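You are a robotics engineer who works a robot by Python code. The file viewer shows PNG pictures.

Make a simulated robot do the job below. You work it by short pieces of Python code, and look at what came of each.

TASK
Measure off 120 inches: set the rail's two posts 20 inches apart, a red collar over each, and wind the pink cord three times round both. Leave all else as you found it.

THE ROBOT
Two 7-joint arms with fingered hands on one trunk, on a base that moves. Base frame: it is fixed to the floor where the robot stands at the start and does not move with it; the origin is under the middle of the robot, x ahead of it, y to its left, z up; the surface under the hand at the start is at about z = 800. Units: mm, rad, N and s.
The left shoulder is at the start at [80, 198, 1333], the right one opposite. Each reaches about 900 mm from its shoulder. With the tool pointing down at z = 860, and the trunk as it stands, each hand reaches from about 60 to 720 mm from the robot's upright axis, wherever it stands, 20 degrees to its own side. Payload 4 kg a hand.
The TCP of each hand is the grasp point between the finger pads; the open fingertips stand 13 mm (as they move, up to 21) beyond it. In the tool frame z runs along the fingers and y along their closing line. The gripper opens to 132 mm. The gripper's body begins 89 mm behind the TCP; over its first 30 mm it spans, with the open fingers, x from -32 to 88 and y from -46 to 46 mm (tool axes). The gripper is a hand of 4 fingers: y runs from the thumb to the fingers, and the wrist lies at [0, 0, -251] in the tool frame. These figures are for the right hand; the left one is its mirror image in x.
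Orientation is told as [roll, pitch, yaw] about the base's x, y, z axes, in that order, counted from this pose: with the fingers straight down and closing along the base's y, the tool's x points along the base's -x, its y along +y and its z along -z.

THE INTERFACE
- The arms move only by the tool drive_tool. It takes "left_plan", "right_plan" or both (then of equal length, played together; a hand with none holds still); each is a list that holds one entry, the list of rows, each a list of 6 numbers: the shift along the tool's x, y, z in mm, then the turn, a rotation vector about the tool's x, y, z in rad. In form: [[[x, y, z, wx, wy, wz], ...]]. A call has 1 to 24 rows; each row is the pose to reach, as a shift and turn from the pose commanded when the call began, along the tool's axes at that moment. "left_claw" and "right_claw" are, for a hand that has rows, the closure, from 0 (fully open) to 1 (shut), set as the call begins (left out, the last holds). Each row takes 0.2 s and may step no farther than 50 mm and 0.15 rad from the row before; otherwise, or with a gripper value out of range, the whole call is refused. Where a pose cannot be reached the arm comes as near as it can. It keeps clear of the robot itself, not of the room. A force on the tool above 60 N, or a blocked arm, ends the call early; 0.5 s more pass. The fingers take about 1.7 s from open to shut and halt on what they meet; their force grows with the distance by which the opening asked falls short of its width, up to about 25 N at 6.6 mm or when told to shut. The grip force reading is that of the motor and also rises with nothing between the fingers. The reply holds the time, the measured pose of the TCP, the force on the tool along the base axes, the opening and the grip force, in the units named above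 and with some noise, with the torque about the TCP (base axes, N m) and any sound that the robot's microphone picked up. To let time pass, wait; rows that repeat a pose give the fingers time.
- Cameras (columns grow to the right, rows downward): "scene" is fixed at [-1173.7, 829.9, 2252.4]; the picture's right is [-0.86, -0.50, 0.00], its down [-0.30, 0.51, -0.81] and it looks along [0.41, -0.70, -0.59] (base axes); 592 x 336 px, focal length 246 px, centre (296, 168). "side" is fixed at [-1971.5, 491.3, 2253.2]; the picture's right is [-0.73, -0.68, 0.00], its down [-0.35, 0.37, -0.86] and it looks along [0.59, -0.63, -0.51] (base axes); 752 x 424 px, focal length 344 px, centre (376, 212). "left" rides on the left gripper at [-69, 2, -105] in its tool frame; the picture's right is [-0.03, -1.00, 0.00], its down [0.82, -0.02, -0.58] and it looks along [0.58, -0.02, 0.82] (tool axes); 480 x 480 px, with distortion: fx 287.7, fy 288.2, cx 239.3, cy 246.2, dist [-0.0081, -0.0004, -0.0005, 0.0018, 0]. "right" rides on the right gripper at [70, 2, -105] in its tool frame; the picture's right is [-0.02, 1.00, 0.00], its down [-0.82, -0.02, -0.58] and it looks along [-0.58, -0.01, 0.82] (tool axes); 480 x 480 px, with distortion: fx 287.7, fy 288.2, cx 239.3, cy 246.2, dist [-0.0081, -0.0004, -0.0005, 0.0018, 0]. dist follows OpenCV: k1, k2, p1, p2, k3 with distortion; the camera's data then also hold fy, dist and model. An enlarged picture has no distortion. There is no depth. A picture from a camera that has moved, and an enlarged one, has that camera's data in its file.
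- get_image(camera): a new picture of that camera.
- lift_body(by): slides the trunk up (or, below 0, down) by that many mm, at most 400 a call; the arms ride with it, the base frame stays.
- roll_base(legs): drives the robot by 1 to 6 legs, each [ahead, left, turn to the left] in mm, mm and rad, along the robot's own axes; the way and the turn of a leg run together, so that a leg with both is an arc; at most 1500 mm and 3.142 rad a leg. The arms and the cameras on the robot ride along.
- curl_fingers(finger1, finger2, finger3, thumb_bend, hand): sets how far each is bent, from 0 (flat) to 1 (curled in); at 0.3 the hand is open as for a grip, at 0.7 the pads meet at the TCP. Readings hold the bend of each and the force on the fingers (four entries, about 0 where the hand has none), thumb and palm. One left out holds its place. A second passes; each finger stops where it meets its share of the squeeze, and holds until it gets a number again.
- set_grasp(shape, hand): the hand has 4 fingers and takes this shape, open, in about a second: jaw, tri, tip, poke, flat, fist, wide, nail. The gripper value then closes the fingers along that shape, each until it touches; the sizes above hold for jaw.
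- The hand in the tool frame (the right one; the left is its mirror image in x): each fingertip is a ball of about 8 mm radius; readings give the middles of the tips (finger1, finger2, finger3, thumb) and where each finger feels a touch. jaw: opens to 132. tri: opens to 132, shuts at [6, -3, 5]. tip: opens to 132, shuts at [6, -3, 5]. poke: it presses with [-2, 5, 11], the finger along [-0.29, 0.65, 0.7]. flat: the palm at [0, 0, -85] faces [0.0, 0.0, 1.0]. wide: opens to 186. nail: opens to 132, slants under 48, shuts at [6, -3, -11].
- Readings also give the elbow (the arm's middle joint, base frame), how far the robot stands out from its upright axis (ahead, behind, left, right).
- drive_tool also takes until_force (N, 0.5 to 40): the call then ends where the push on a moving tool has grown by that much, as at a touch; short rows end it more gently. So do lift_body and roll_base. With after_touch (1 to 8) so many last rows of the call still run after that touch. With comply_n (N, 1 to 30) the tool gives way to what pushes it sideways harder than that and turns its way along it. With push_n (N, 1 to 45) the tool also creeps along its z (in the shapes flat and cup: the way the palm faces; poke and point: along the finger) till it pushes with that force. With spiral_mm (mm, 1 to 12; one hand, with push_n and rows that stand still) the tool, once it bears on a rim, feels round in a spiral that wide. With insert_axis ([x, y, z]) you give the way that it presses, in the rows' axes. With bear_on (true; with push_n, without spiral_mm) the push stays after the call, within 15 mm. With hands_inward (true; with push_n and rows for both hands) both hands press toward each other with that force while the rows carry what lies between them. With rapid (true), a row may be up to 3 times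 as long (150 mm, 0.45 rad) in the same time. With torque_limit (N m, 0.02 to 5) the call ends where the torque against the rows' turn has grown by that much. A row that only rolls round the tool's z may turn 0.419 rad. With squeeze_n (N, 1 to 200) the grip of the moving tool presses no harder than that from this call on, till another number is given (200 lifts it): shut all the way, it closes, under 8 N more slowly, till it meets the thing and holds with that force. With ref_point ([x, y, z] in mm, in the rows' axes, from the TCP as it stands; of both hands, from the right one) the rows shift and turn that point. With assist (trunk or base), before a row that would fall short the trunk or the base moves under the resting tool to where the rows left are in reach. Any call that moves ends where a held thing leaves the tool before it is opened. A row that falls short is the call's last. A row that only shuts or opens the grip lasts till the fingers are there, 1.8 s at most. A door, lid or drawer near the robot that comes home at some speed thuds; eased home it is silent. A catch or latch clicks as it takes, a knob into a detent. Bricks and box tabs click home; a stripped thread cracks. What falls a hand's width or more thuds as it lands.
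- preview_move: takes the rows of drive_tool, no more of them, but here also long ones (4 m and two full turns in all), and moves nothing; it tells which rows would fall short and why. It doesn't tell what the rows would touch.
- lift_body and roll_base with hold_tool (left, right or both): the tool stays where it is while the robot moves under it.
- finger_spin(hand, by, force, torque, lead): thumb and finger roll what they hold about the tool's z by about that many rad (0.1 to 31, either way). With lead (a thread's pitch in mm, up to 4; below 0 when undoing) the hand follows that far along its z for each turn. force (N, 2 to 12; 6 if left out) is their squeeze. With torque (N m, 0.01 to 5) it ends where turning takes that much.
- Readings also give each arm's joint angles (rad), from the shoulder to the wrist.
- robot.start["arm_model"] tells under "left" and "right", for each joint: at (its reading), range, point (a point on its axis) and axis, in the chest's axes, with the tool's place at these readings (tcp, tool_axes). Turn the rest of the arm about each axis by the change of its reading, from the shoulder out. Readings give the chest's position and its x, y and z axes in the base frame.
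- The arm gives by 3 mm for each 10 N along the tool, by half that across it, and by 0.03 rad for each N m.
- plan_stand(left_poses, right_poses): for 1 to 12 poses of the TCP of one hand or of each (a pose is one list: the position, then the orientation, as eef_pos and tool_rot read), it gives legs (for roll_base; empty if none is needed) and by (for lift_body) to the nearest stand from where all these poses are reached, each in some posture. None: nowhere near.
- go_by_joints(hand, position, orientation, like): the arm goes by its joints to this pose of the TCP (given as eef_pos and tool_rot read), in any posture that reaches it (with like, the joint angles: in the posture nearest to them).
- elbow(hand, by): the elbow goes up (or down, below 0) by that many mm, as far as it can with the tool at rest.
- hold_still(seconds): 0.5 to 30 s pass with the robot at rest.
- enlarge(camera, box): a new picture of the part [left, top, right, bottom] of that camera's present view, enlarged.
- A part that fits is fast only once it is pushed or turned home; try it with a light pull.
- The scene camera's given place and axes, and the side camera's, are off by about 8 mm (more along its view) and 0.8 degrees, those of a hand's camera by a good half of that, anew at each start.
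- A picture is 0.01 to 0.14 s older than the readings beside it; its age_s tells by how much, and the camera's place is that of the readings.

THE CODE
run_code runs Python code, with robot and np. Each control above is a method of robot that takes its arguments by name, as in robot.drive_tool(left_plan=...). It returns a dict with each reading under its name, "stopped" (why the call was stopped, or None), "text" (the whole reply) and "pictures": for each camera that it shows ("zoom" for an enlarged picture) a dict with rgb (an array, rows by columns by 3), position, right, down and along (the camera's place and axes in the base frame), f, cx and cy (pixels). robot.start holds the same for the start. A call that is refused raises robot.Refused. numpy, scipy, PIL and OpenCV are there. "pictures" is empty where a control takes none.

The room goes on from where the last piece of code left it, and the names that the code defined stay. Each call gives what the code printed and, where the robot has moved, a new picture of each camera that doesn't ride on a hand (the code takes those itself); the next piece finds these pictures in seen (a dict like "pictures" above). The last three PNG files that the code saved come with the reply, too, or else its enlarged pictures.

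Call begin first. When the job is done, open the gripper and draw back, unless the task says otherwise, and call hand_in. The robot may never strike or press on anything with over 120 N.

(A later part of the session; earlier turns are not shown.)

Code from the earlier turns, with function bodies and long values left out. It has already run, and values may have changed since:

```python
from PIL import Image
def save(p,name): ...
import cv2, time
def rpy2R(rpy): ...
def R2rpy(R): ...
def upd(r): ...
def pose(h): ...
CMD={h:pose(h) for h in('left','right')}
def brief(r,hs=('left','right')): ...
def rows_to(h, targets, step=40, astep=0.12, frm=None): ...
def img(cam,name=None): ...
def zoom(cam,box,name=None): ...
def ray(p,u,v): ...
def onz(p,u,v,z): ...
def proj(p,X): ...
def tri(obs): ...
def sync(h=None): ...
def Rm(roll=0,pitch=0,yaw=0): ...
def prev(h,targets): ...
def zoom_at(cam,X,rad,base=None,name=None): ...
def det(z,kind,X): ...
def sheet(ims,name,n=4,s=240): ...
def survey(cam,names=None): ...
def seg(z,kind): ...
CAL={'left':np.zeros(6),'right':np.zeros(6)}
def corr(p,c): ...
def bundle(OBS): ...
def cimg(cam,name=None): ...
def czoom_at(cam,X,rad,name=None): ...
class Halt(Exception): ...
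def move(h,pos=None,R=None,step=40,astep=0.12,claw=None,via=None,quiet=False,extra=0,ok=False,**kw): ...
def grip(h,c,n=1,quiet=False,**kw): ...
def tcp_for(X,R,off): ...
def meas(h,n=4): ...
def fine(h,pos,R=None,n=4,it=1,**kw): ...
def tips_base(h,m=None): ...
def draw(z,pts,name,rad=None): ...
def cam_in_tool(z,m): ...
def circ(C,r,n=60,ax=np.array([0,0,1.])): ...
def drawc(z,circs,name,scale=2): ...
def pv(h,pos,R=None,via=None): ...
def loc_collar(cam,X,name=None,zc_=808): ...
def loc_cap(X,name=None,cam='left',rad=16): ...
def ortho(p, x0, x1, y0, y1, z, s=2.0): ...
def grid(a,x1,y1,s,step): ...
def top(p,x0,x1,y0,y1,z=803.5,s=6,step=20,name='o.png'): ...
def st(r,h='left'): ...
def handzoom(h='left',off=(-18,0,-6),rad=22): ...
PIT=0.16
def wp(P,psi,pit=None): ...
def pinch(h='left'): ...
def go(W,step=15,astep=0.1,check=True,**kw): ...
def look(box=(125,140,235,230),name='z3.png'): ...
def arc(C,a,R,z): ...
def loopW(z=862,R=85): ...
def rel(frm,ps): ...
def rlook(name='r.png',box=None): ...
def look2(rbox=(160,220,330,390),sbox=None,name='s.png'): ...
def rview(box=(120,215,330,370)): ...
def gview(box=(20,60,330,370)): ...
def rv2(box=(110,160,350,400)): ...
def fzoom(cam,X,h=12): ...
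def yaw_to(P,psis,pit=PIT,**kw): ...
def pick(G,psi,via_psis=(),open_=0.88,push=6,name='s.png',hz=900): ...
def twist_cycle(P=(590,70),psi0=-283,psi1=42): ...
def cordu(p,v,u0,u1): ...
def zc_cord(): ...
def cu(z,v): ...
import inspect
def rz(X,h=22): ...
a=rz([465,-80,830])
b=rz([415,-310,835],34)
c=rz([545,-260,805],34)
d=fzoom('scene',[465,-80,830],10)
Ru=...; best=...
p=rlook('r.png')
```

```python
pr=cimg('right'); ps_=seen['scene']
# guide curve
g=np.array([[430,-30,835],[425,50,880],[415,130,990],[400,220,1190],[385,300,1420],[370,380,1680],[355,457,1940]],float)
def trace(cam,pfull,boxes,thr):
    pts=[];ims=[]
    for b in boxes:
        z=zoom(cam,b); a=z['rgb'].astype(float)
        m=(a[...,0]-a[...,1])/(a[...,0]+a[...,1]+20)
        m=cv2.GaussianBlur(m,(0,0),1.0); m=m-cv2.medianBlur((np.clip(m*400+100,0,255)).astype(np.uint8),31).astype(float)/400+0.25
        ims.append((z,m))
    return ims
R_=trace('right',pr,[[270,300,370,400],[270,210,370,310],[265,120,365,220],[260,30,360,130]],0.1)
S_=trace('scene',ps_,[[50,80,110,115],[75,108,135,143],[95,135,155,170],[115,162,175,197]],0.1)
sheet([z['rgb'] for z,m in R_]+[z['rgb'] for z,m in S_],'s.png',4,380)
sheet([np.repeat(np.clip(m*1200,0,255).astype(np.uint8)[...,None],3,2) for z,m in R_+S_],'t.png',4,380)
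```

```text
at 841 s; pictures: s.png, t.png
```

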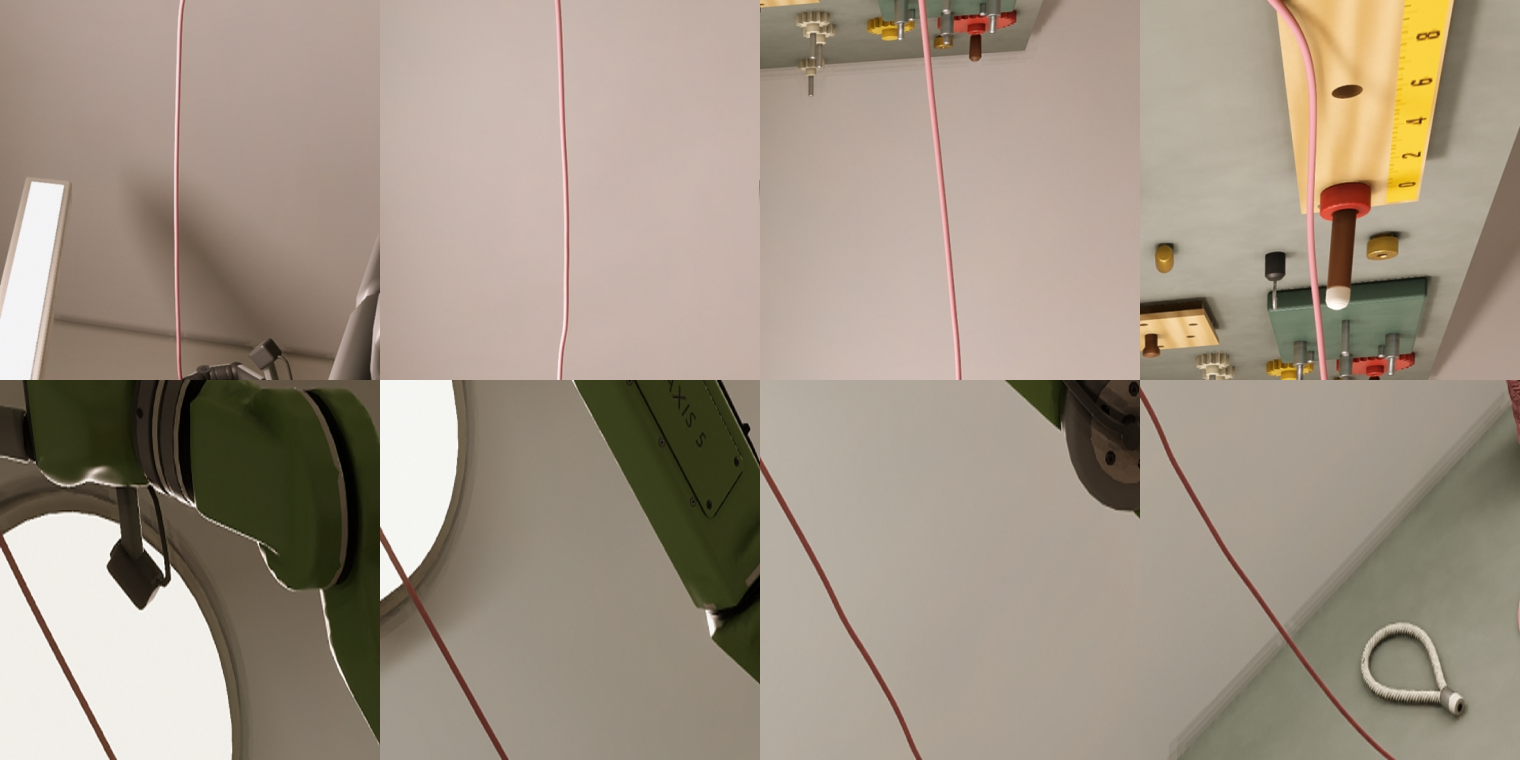

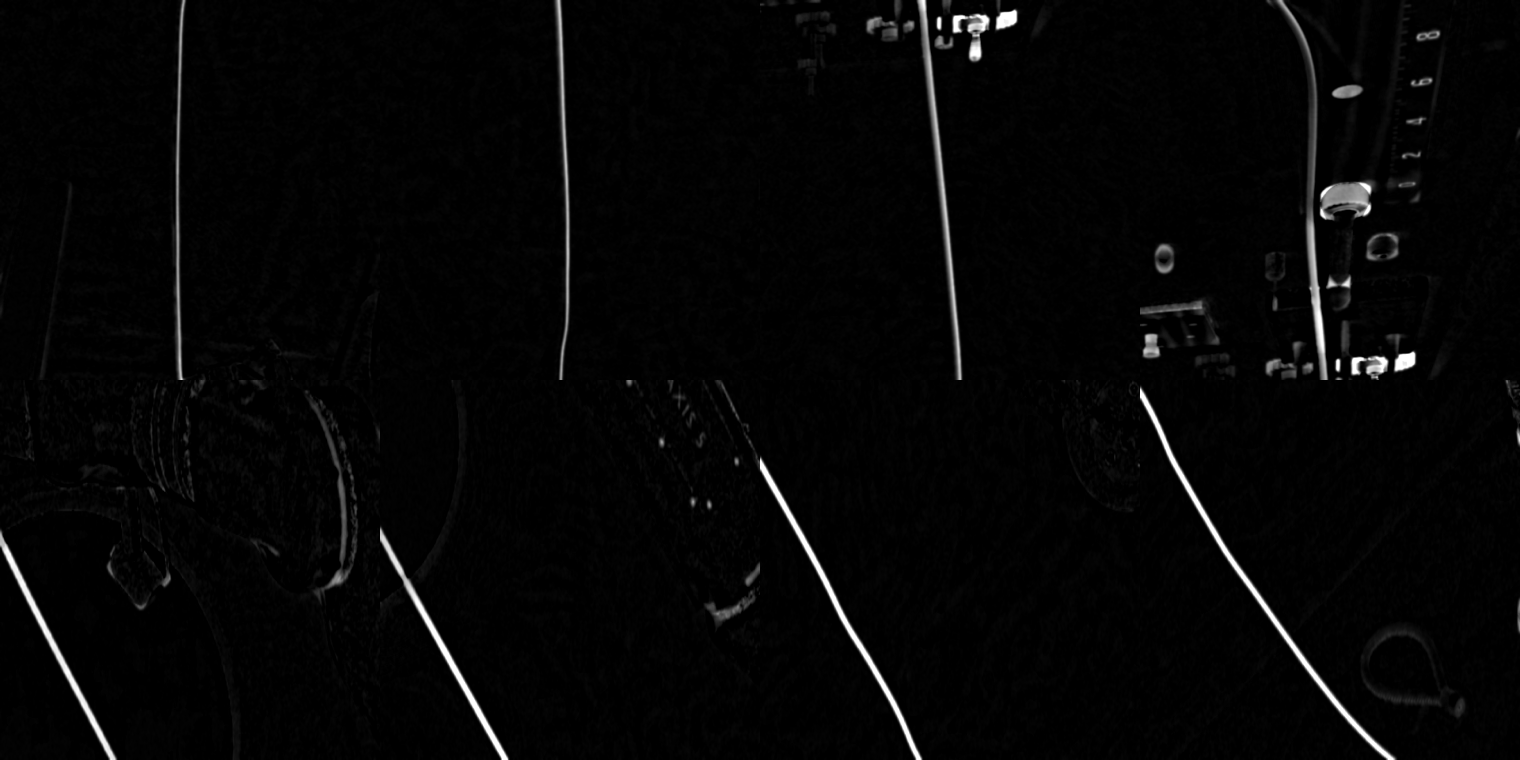

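```python
def pts_of(ims,cam):
    out=[]
    for z,m in ims:
        if cam in CAL: z=corr(z,CAL[cam])
        H,W=m.shape
        # start from the strongest in the mid row, track
        for rng in (range(H//2,H-3,3),range(H//2,3,-3)):
            u=None
            for v in rng:
                row=np.clip(m[v],0,None)
                if u is None: u=np.argmax(row) if cam=='scene' or True else 0
                lo,hi=int(max(u-9,0)),int(min(u+10,W))
                w=row[lo:hi]; w=np.clip(w-0.4*w.max(),0,None)
                if row[lo:hi].max()<0.03 or lo==0 or hi==W: break
                u=(w*np.arange(lo,hi)).sum()/w.sum()
                out.append(ray(z,u,v))
    return out
rr=pts_of(R_,'right'); ss=pts_of(S_,'scene')
o1=rr[0][0]; o2=ss[0][0]; b=(o2-o1)/np.linalg.norm(o2-o1)
e1=np.cross(b,[0,0,1.]); e1/=np.linalg.norm(e1); e2=np.cross(b,e1)
ang=lambda d: np.arctan2(d@e2,d@e1)
D1=np.array([d/np.linalg.norm(d) for o,d in rr]); D2=np.array([d/np.linalg.norm(d) for o,d in ss])
a1=np.unwrap(np.sort(ang(D1))); i1=np.argsort(ang(D1)); a2=ang(D2); 
print(ang(D1).min(),ang(D1).max(),a2.min(),a2.max())
X=[]
for d,a in zip(D2,a2):
    if a<ang(D1).min() or a>ang(D1).max(): continue
    d1=np.array([np.interp(a,ang(D1)[i1],D1[i1,k]) for k in range(3)])
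    t=np.linalg.lstsq(np.stack([d1,-d],1),o2-o1,rcond=None)[0]; X.append(o1+d1*t[0])
X=np.array(X); X=X[np.argsort(X[:,2])]
print(X[::20].round())
z=X[:,2]; dx=X[:,0]-np.polyval(np.polyfit(z,X[:,0],2),z); dy=X[:,1]-np.polyval(np.polyfit(z,X[:,1],4),z)
c=np.full((500,1200,3),255,np.uint8)
for zz,a,b_ in zip(z,dx,dy):
    cv2.circle(c,(int(zz-800),int(250-a*25)),2,(255,0,0),-1); cv2.circle(c,(int(zz-800),int(250-b_*25)),2,(0,0,255),-1)
Image.fromarray(c).save('s.png')
```

```text
-0.4691709146851434 0.6924558031694609 -0.40905018265260445 0.5072907097242283
[[ 410.  195. 1019.]
 [ 396.  242. 1122.]
 [ 387.  273. 1204.]
 [ 382.  299. 1274.]
 [ 377.  317. 1337.]
 [ 376.  325. 1375.]
 [ 375.  330. 1401.]
 [ 374.  343. 1450.]
 [ 377.  353. 1498.]
 [ 377.  364. 1543.]
 [ 376.  377. 1594.]
 [ 375.  388. 1637.]
 [ 374.  398. 1678.]
 [ 371.  418. 1764.]
 [ 370.  426. 1799.]
 [ 368.  433. 1833.]]
at 841 s; pictures: s.png
```

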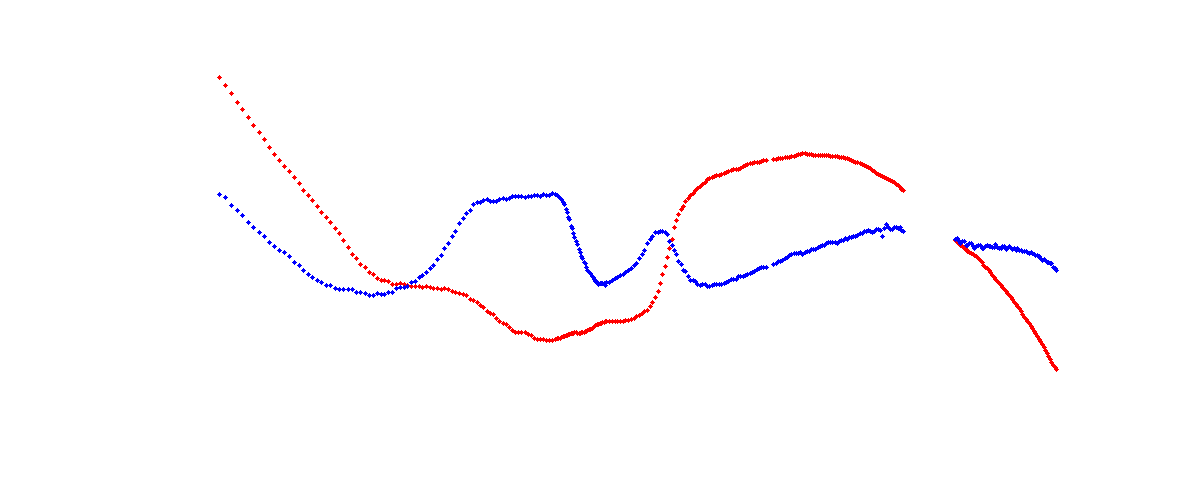

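```python
# lamp tube: plane from scene camera through its bright edge, rays from right camera
o,d1=ray(ps_,10,66); o,d2=ray(ps_,230,28); n=np.cross(d1,d2)
for (uu,vv) in ((316,208),(344,62)):
    o3,d3=ray(pr,480-uu/1.6,480-vv/1.6); print('tube',o3+d3*((o-o3)@n)/(d3@n))
Rh2=Rm(0,-0.45,np.radians(82))
assert pv('right',[390,-560,1000],Rh2)
move('right',[390,-560,1000],Rh2,quiet=True)
ims=[rv2((130,160,350,380))]
r=upd(robot.lift_body(by=45)); sync(); print(pinch(),r['chest position'])
ims.append(rv2((130,160,350,380)))
sheet(ims,'s.png',2,700)
zoom('scene',(130,150,230,230),'c.png')
```

```text
tube [ 534.89   851.889 1969.201]
tube [ 547.114  253.729 1972.436]
preview: every row is in reach
[ 356.187  458.19  1989.353] [-74.8, -218.4, 1432.4]
at 845 s; pictures: scene, side, s.png, c.png
```

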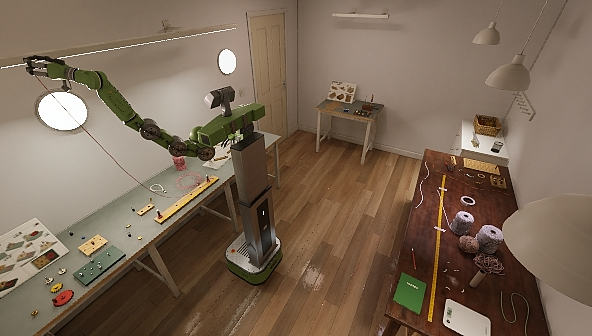

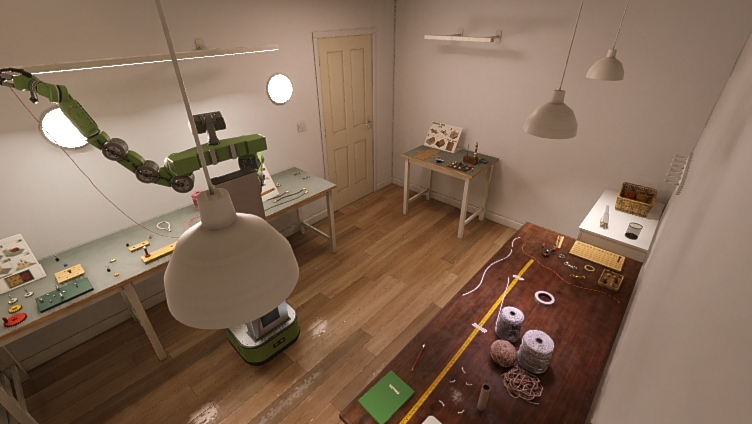

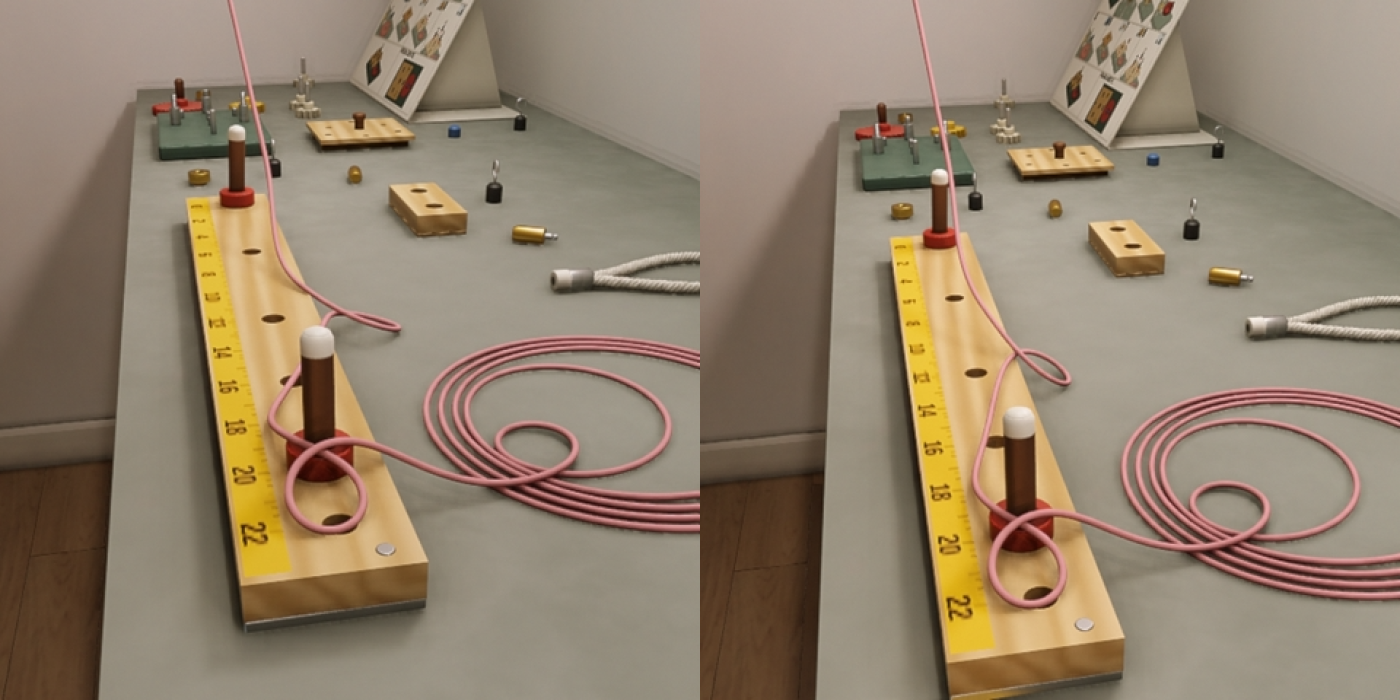

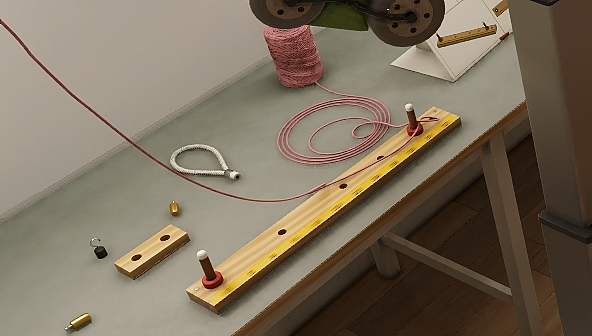

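```python
r=upd(robot.set_grasp(shape='nail',hand='right'))
offR=np.array([18.4,0,-5.])
def wpr(P,psi,pit=-PIT):
    R=Rm(0,pit,np.radians(psi)); return (np.array(P,float)-R@offR,R)
T1=wpr([420,-200,985],88,-0.3); 
assert pv('right',*T1)
move('right',*T1,claw=0.2,extra=2)
z1=czoom_at('right',[420,-150,829],110)
a=top(z1,340,500,-260,-40,z=829,s=4)
print(a.shape)
rlook('r.png')
```

```text
preview: every row is in reach
t 849.6 stopped None
  right pos [419.7, -180.3, 985.6] rot [0.001, -0.3, 1.535] F [-0.2, 0.2, -0.1] T [0.0, 0.01, 0.0] w 105.1 gf 0.1
(640, 880, 3)
at 850 s; pictures: scene, side, o.png, r.png
```

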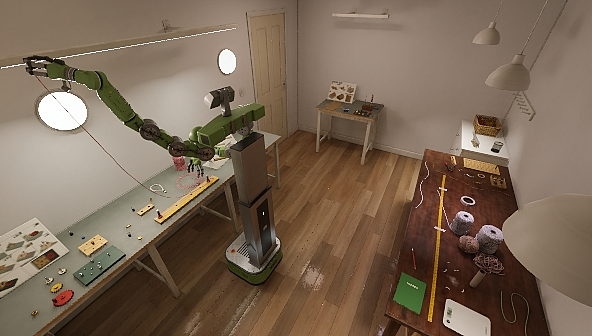

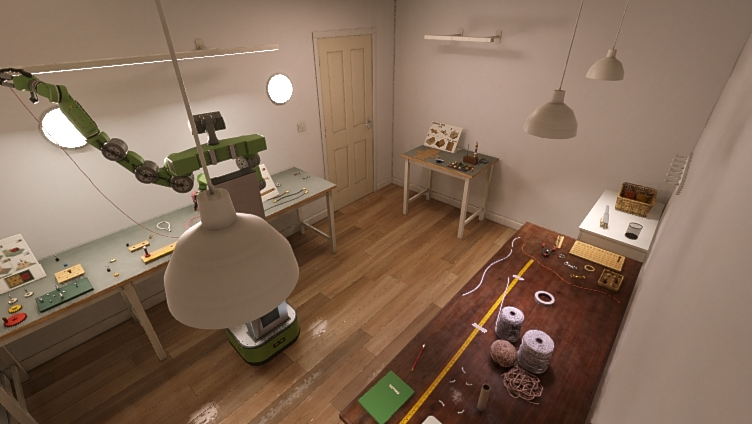

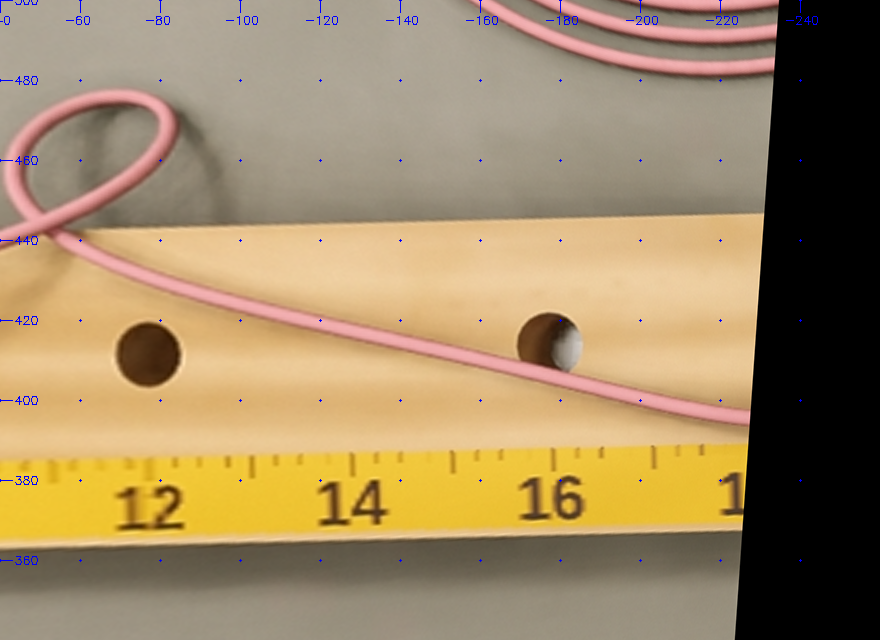

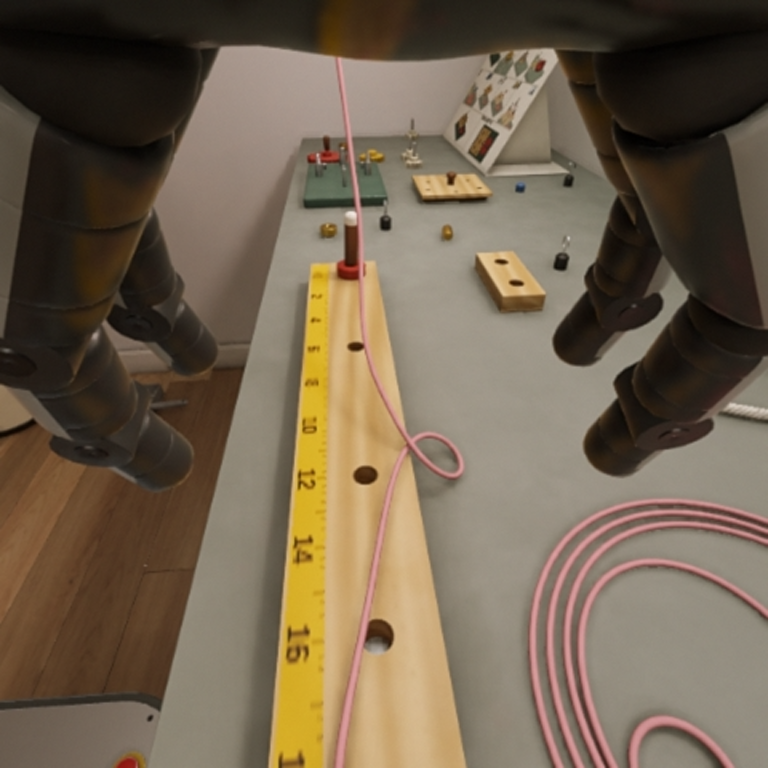

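```python
def pickr(G,psi,zs=801.5,open_=0.88,push=6,name='s.png',hz=100):
    def T(z): return wpr([G[0],G[1],z],psi)
    assert pv('right',*T(zs),via=[T(zs+hz)])
    move('right',*T(zs+hz),claw=open_,astep=0.14,quiet=True)
    move('right',*T(zs+21),step=15,quiet=True,until_force=8)
    r=move('right',*T(zs+8),step=4,quiet=True,extra=1); a=rv2((170,110,310,250))
    r=upd(robot.drive_tool(right_plan=[[[0]*6]*14],push_n=push)); brief(r,('right',))
    r=upd(robot.drive_tool(right_plan=[[[0]*6]*13],push_n=push,right_claw=1.0,squeeze_n=5)); brief(r,('right',)); b=rv2((170,110,310,250))
    r=upd(robot.drive_tool(right_plan=[[[0,0,-3*i,0,0,0] for i in range(1,7)]])); sync('right')
    for sq in (12,200): r=grip('right',1.0,n=5,squeeze_n=sq,quiet=True)
    brief(r,('right',)); print(r['right_fingertips'])
    c=rv2((170,110,310,250)); sheet([a,b,c],name,3,500)
pickr([414.3,-140],78,zs=826.5)
```

```text
preview: every row is in reach
t 861.5 stopped None
  right pos [419.3, -118.9, 826.9] rot [-0.002, -0.154, 1.358] F [-1.8, -1.7, 6.4] T [-0.14, 0.05, 0.02] w 15.8 gf 0.1
t 864.3 stopped None
  right pos [420.7, -119.3, 825.9] rot [-0.002, -0.154, 1.358] F [-0.3, -1.1, 6.9] T [-0.15, 0.01, 0.0] w 0.1 gf 5.2
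t 868.2 stopped None
  right pos [418.5, -122.6, 841.6] rot [0.0, -0.155, 1.358] F [0.0, -0.4, 0.1] T [-0.03, 0.01, -0.01] w 0.1 gf 11.3
[[18.2, 6.4, -9.6], [-18.5, 4.4, -10.4], [-17.6, -5.4, -10.2], [17.7, -8.2, -9.6]]
at 868 s; pictures: scene, side, s.png
```

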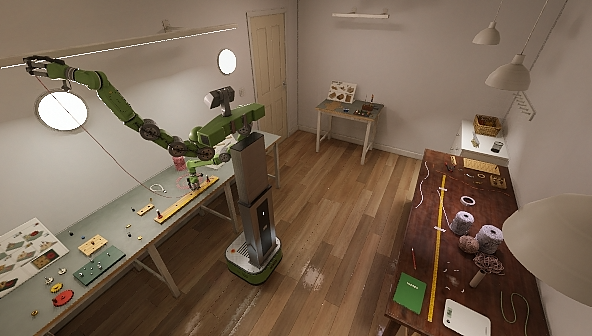

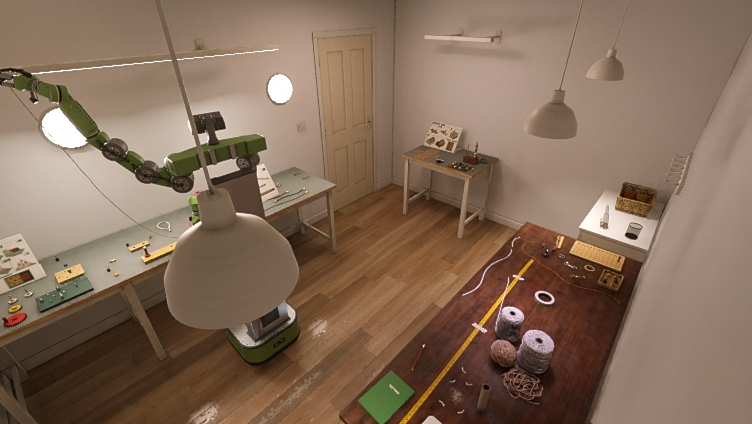

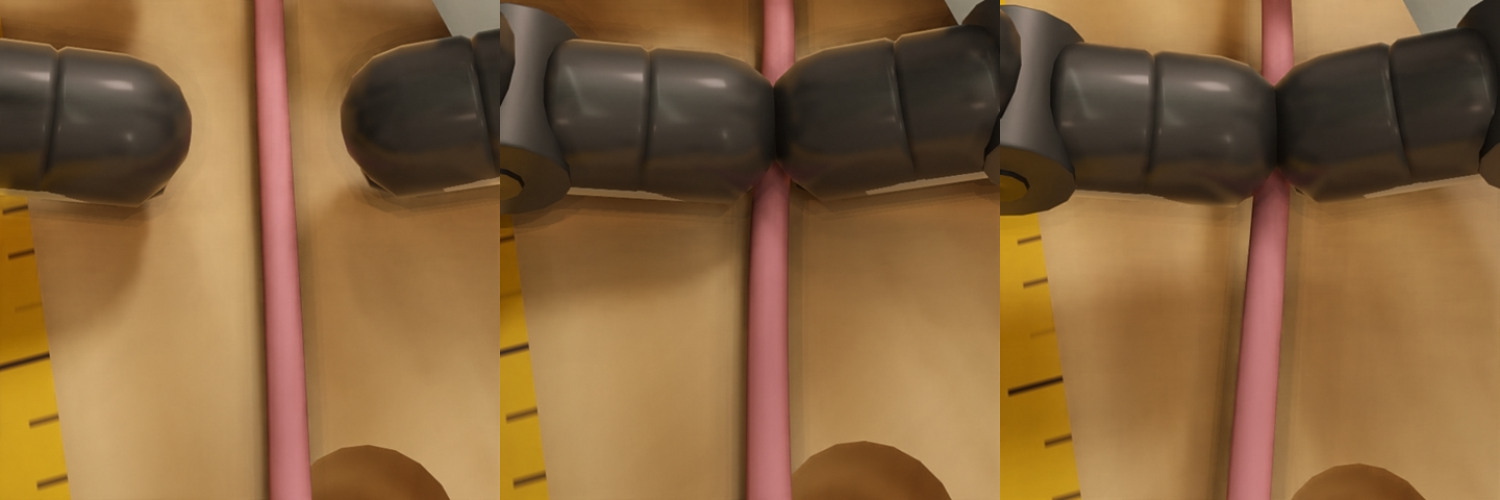

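```python
ims=[]
for k in range(2):
    r=upd(robot.roll_base(legs=[[0,110,0]],hold_tool='right')); sync()
    print(r['stopped'],r['robot x, y, heading'] if 'robot x, y, heading' in r else '',pinch(),pose('right')[0],r['left_force'],r['right_force'])
    ims.append(rv2((100,130,380,410)))
sheet(ims,'s.png',2,600)
zoom('scene',(130,150,230,230),'c.png')
```

```text
None [-80.3, -109.2, -0.008] [ 356.78   567.881 1990.252] [ 418.3 -122.8  842.1] [-1.3, -0.7, 0.2] [0.7, 0.7, -0.1]
None [-77.7, 3.0, -0.002] [ 358.657  675.165 1991.161] [ 417.6 -124.8  842.4] [0.5, -0.1, 0.7] [-0.1, 0.2, 0.8]
at 874 s; pictures: scene, side, s.png, c.png
```

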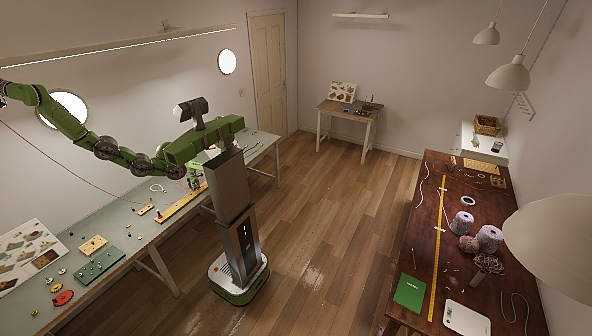

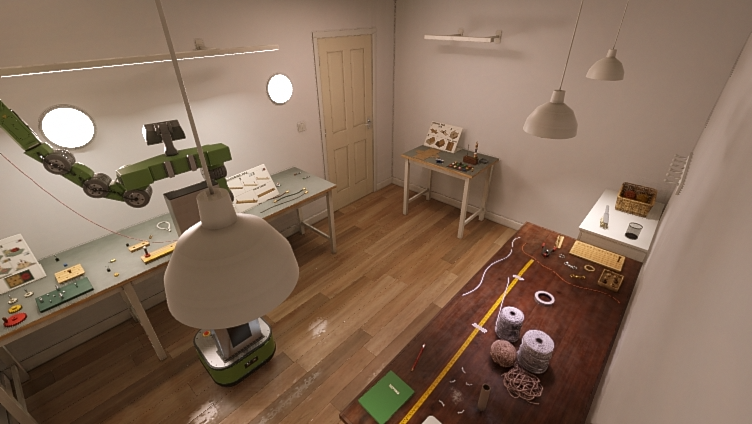

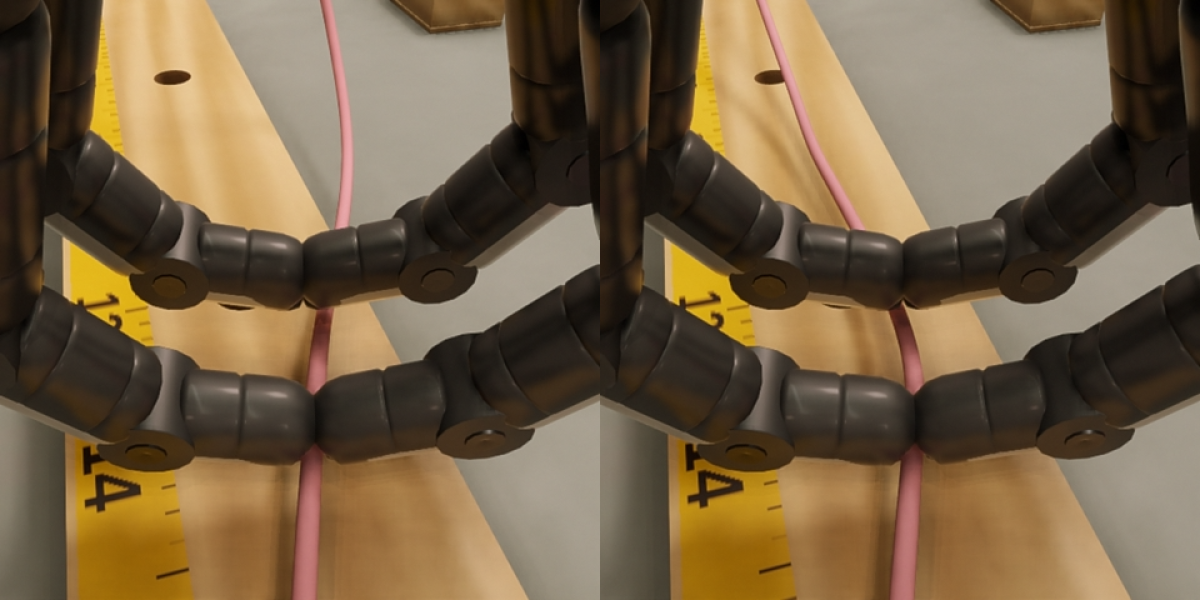

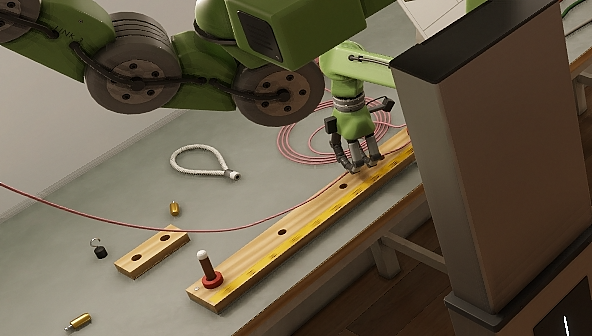

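```python
def pinchr():
    p,R=pose('right'); return p+R@offR
def gor(W,step=10,astep=0.1,**kw):
    T=[wpr(*w) for w in W]
    assert pv('right',T[-1][0],T[-1][1],via=T[:-1])
    r=move('right',T[-1][0],T[-1][1],via=T[:-1],step=step,astep=astep,quiet=True,extra=2,**kw)
    print('pinchr',pinchr(),'F',r.get('right_mean force'),'gf',r['right_grasp_force'],'j',r['right_joint angles']); return r
print(pinchr())
r=upd(robot.roll_base(legs=[[0,-85,0]],hold_tool='right')); sync(); print(r['robot x, y, heading'],pinch(),pinchr())
ims=[]
def sB(h=14):
    return fzoom('scene',[450,-270,830],h)
ims.append(sB())
for y in (-100,-60,-20):
    gor([([392,y,838],88)],step=8)
    ims.append(sB())
sheet(ims,'s.png',2,500)
zoom('scene',(130,150,230,230),'c.png')
```

```text
[ 413.56  -143.32   844.462]
[-78.6, -85.8, -0.005] [ 357.209  594.867 1988.25 ] [ 413.061 -140.016  843.999]
preview: every row is in reach
pinchr [ 393.026 -101.55   837.905] F [-0.14, -0.04, 0.04] gf 11.0 j [-0.387, -0.079, 0.759, 0.778, 0.654, -1.669, -2.239]
preview: every row is in reach
pinchr [392.327 -59.346 838.443] F [0.02, 0.1, -0.2] gf 10.8 j [-0.473, 0.002, 0.723, 0.721, 0.632, -1.632, -2.171]
preview: every row is in reach
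pinchr [394.127 -20.046 839.843] F [0.17, 0.35, -0.23] gf 11.2 j [-0.552, 0.103, 0.665, 0.651, 0.609, -1.587, -2.115]
at 887 s; pictures: scene, side, s.png, c.png
```

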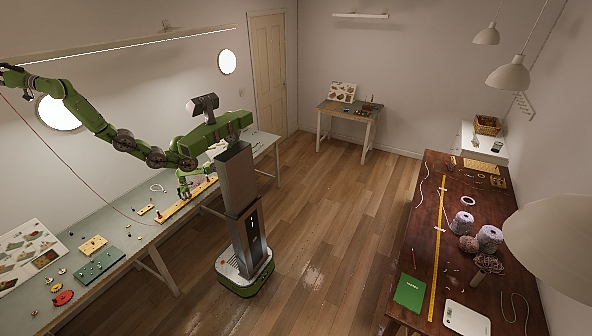

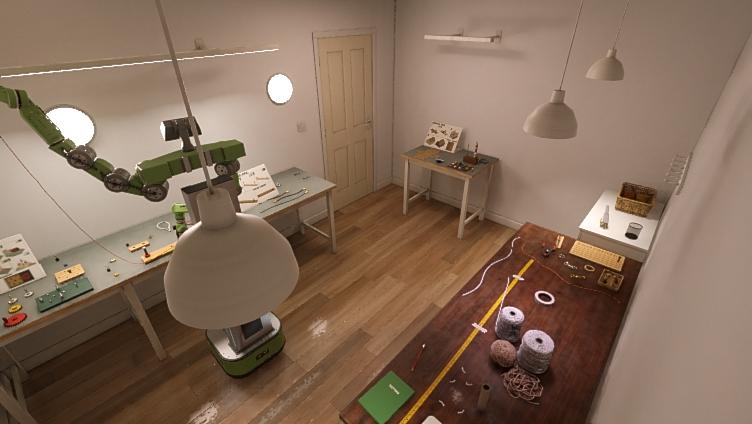

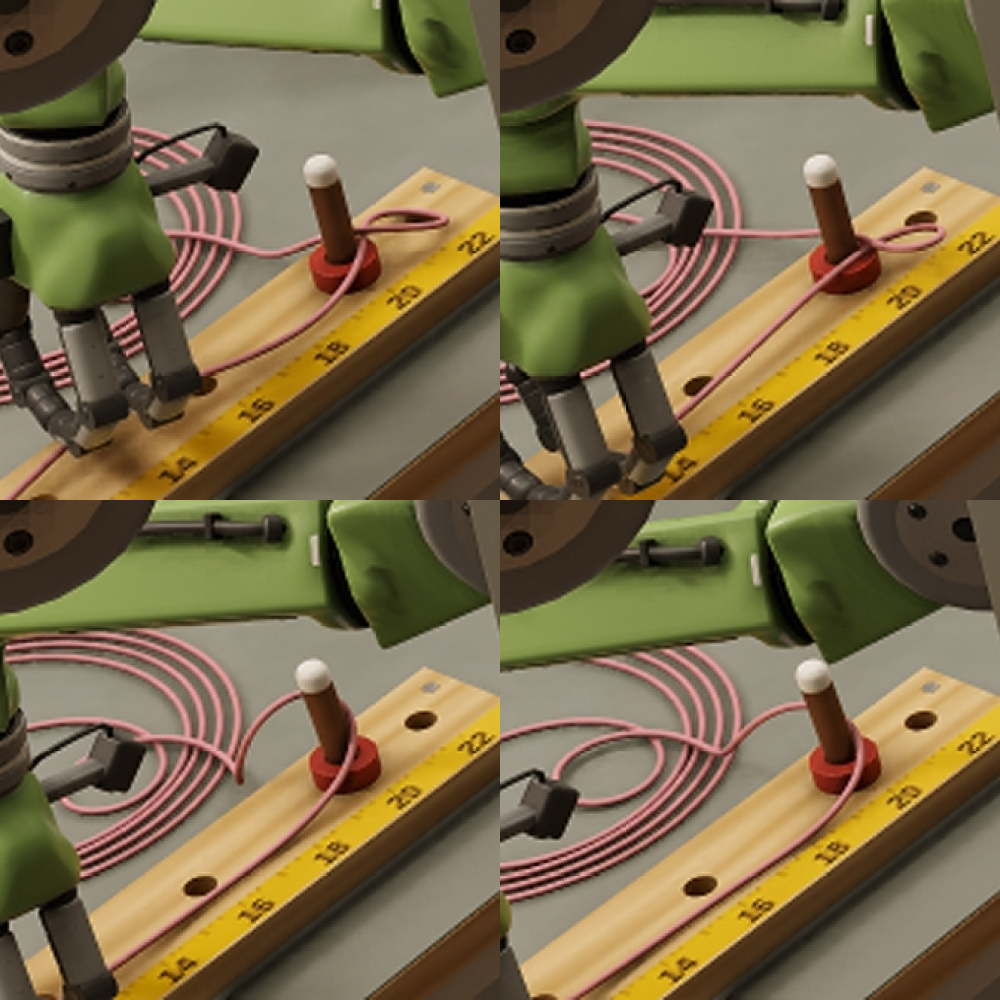

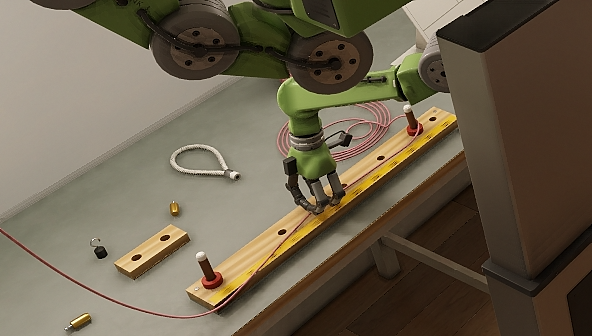

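```python
gor([([392,-20,831],88)],step=3)
grip('right',0.85,n=4,quiet=True)
a=rv2((140,110,340,310))
move('right',CMD['right'][0]+[0,0,25],step=6,quiet=True)
move('right',CMD['right'][0]+[0,-20,100],step=20,claw=0.2,quiet=True)
b=sB()
Rh2=Rm(0,-0.45,np.radians(82))
assert pv('right',[390,-540,1010],Rh2,via=[(np.array([395,-300,1010.]),Rh2)])
move('right',[390,-540,1010],Rh2,via=[(np.array([395,-300,1010.]),Rh2)],claw=0.0,extra=2,quiet=True)
sheet([a,b],'t.png',2,500)
Image.fromarray(rv2((110,150,350,390))).resize((800,800)).save('s.png')
zoom('scene',(110,150,230,240),'c.png')
```

```text
preview: every row is in reach
pinchr [391.988 -22.048 833.205] F [0.2, -0.45, -0.16] gf 10.9 j [-0.55, 0.113, 0.644, 0.642, 0.6, -1.562, -2.129]
preview: every row is in reach
at 898 s; pictures: scene, side, t.png, s.png, c.png
```

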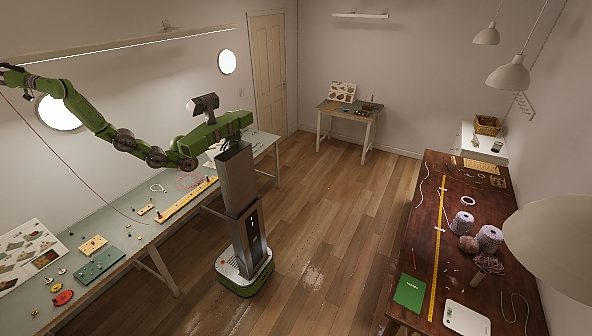

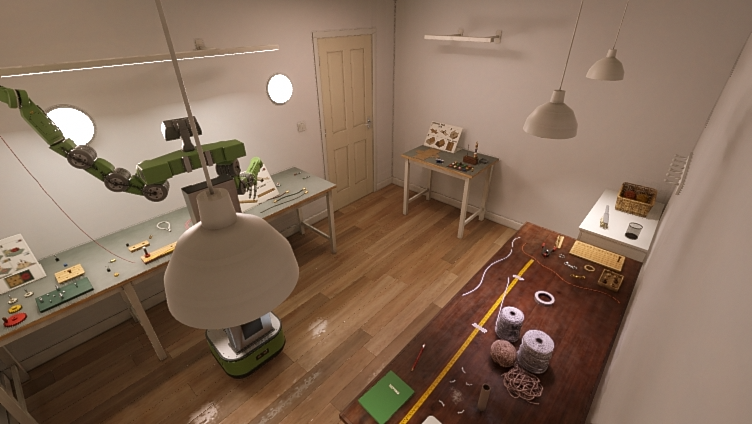

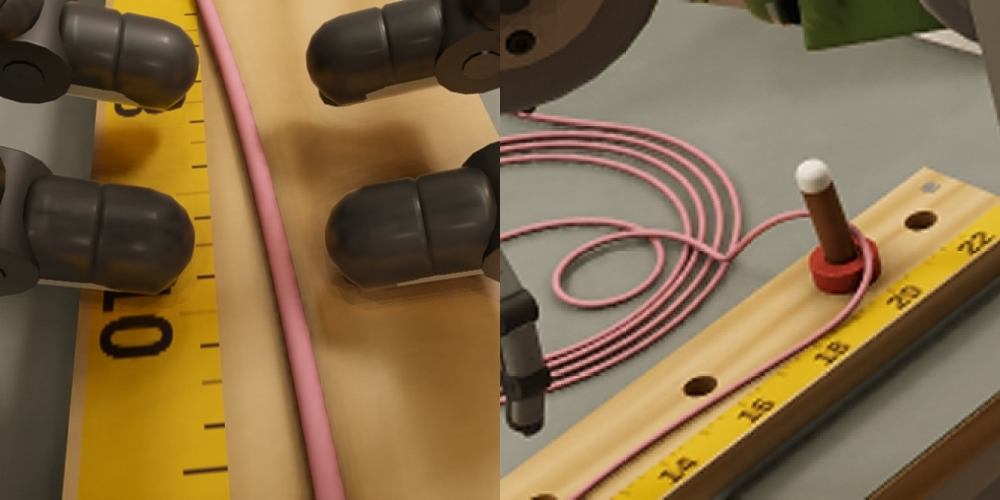

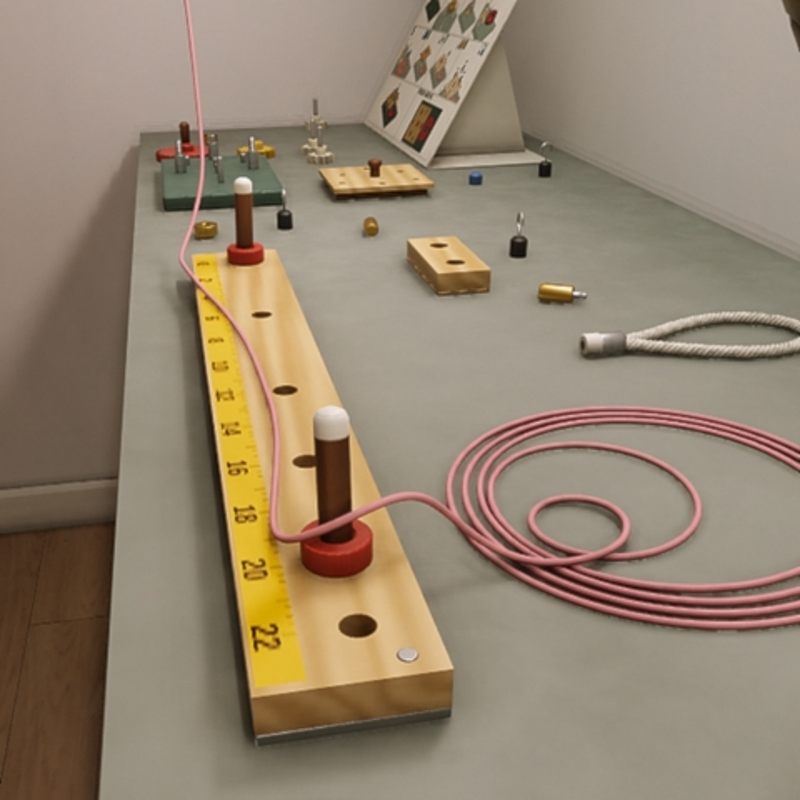

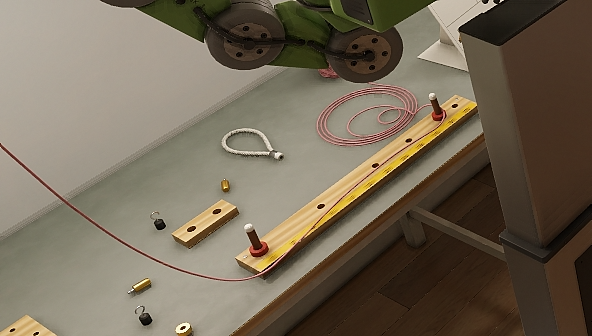

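```python
def vA():
    p=cimg('right'); u,v=proj(p,[430,200,850]); h=45
    return zoom('right',[u-h,v-h,u+h,v+h])['rgb'][::-1,::-1].copy()
def sA(h=20):
    cimg_=robot.get_image(camera='scene'); return fzoom('scene',[430,240,840],h)
ims=[];im2=[]
r=upd(robot.lift_body(by=-60)); sync(); print(pinch())
ims.append(vA()); im2.append(sA())
go([([430,540,1890],-150,1.85)],step=12); ims.append(vA()); im2.append(sA())
go([([470,500,1840],-152,1.75)],step=12); ims.append(vA()); im2.append(sA())
sheet(ims+im2,'s.png',3,480)
```

```text
[ 357.132  591.733 1931.357]
preview: every row is in reach
pinch [ 431.646  539.868 1887.816] F [0.13, 0.08, -0.19] [-0.6, -0.6, 0.2] gf 11.6 j [0.956, 1.833, 0.429, 0.649, 0.827, -1.278, -1.321]
preview: every row is in reach
pinch [ 471.605  499.503 1838.493] F [0.08, 0.2, 0.04] [0.0, -0.2, 0.3] gf 12.0 j [0.827, 1.665, 0.56, 0.738, 0.768, -1.452, -1.21]
at 906 s; pictures: scene, side, s.png
```

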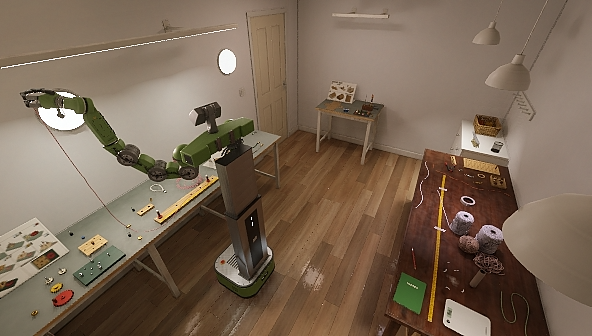

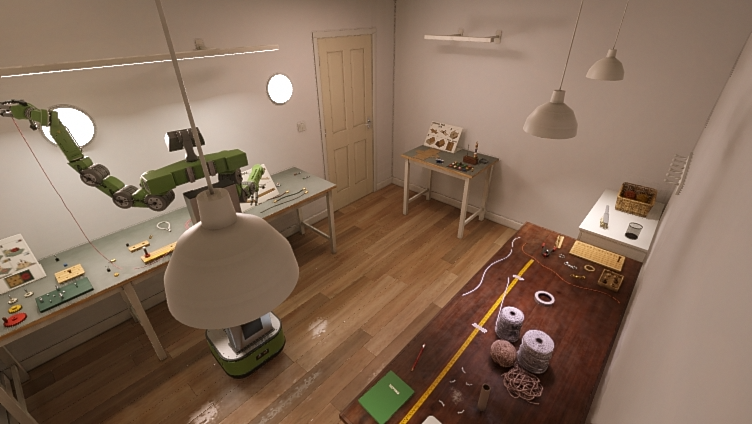

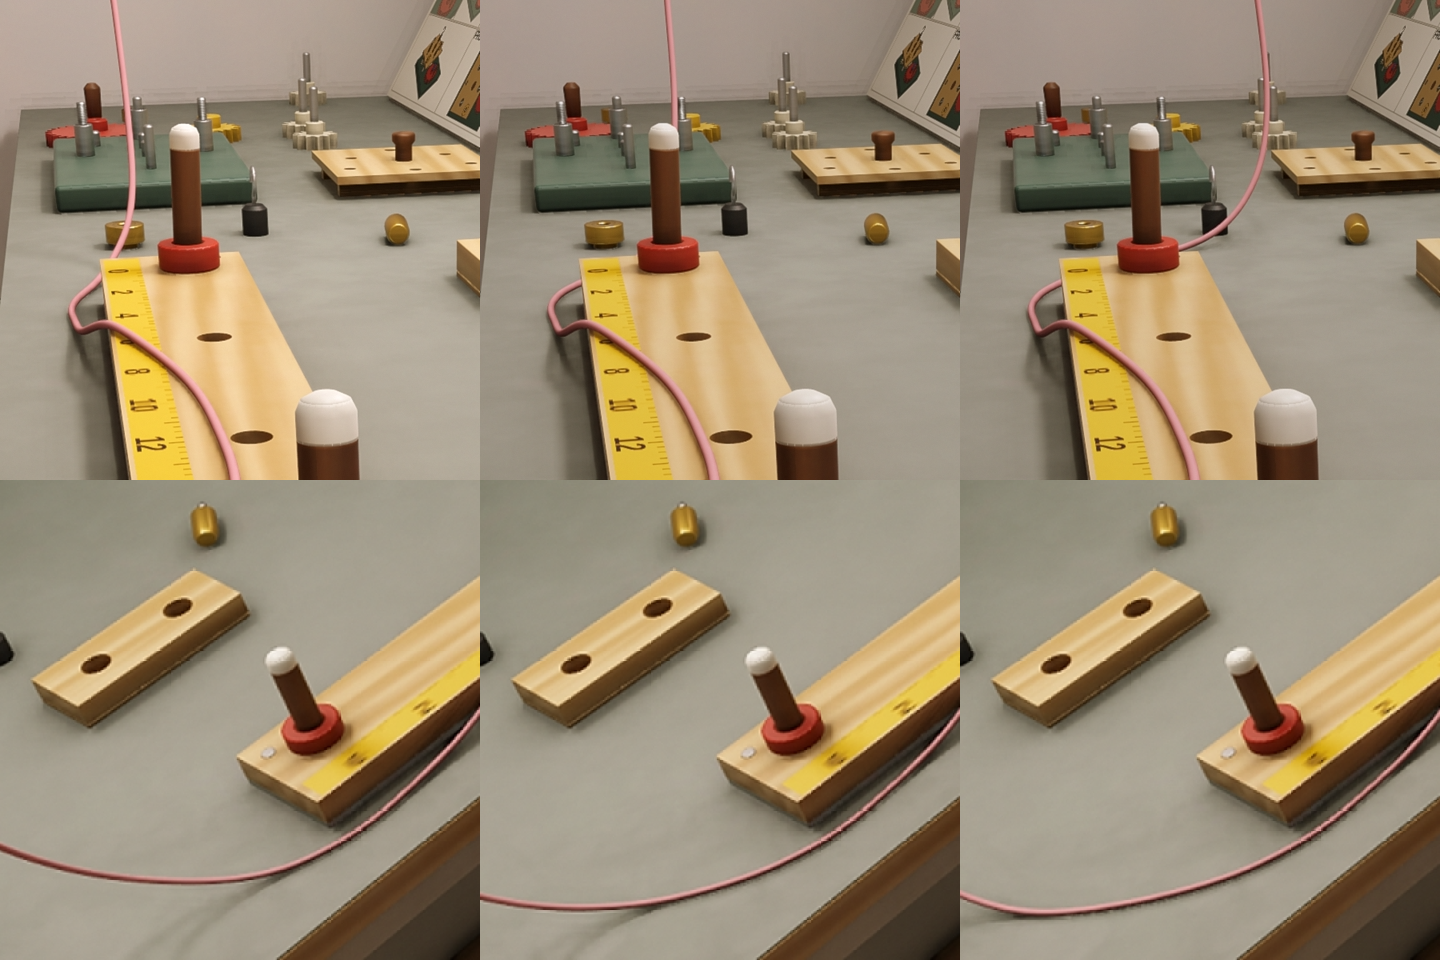

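```python
ims=[];im2=[]
for w in (([580,400,1825],-160,1.7),([650,260,1825],-172,1.7),([660,120,1825],-180,1.7)):
    go([w],step=12); ims.append(vA()); im2.append(sA(24))
sheet(ims+im2,'s.png',3,480)
```

```text
preview: every row is in reach
pinch [ 581.768  400.012 1824.308] F [-0.08, -0.12, 0.09] [-0.5, 0.5, -0.2] gf 11.3 j [0.531, 1.73, 0.476, 0.66, 0.581, -1.382, -1.23]
preview: every row is in reach
pinch [ 651.283  259.944 1823.906] F [0.08, 0.23, 0.04] [0.6, -0.1, 0.5] gf 10.8 j [0.272, 1.785, 0.415, 0.599, 0.504, -1.297, -1.251]
preview: every row is in reach
pinch [ 660.636  120.924 1823.712] F [0.09, 0.06, 0.06] [0.6, 0.5, -0.6] gf 11.1 j [0.019, 1.738, 0.438, 0.67, 0.401, -1.354, -1.194]
at 921 s; pictures: scene, side, s.png
```

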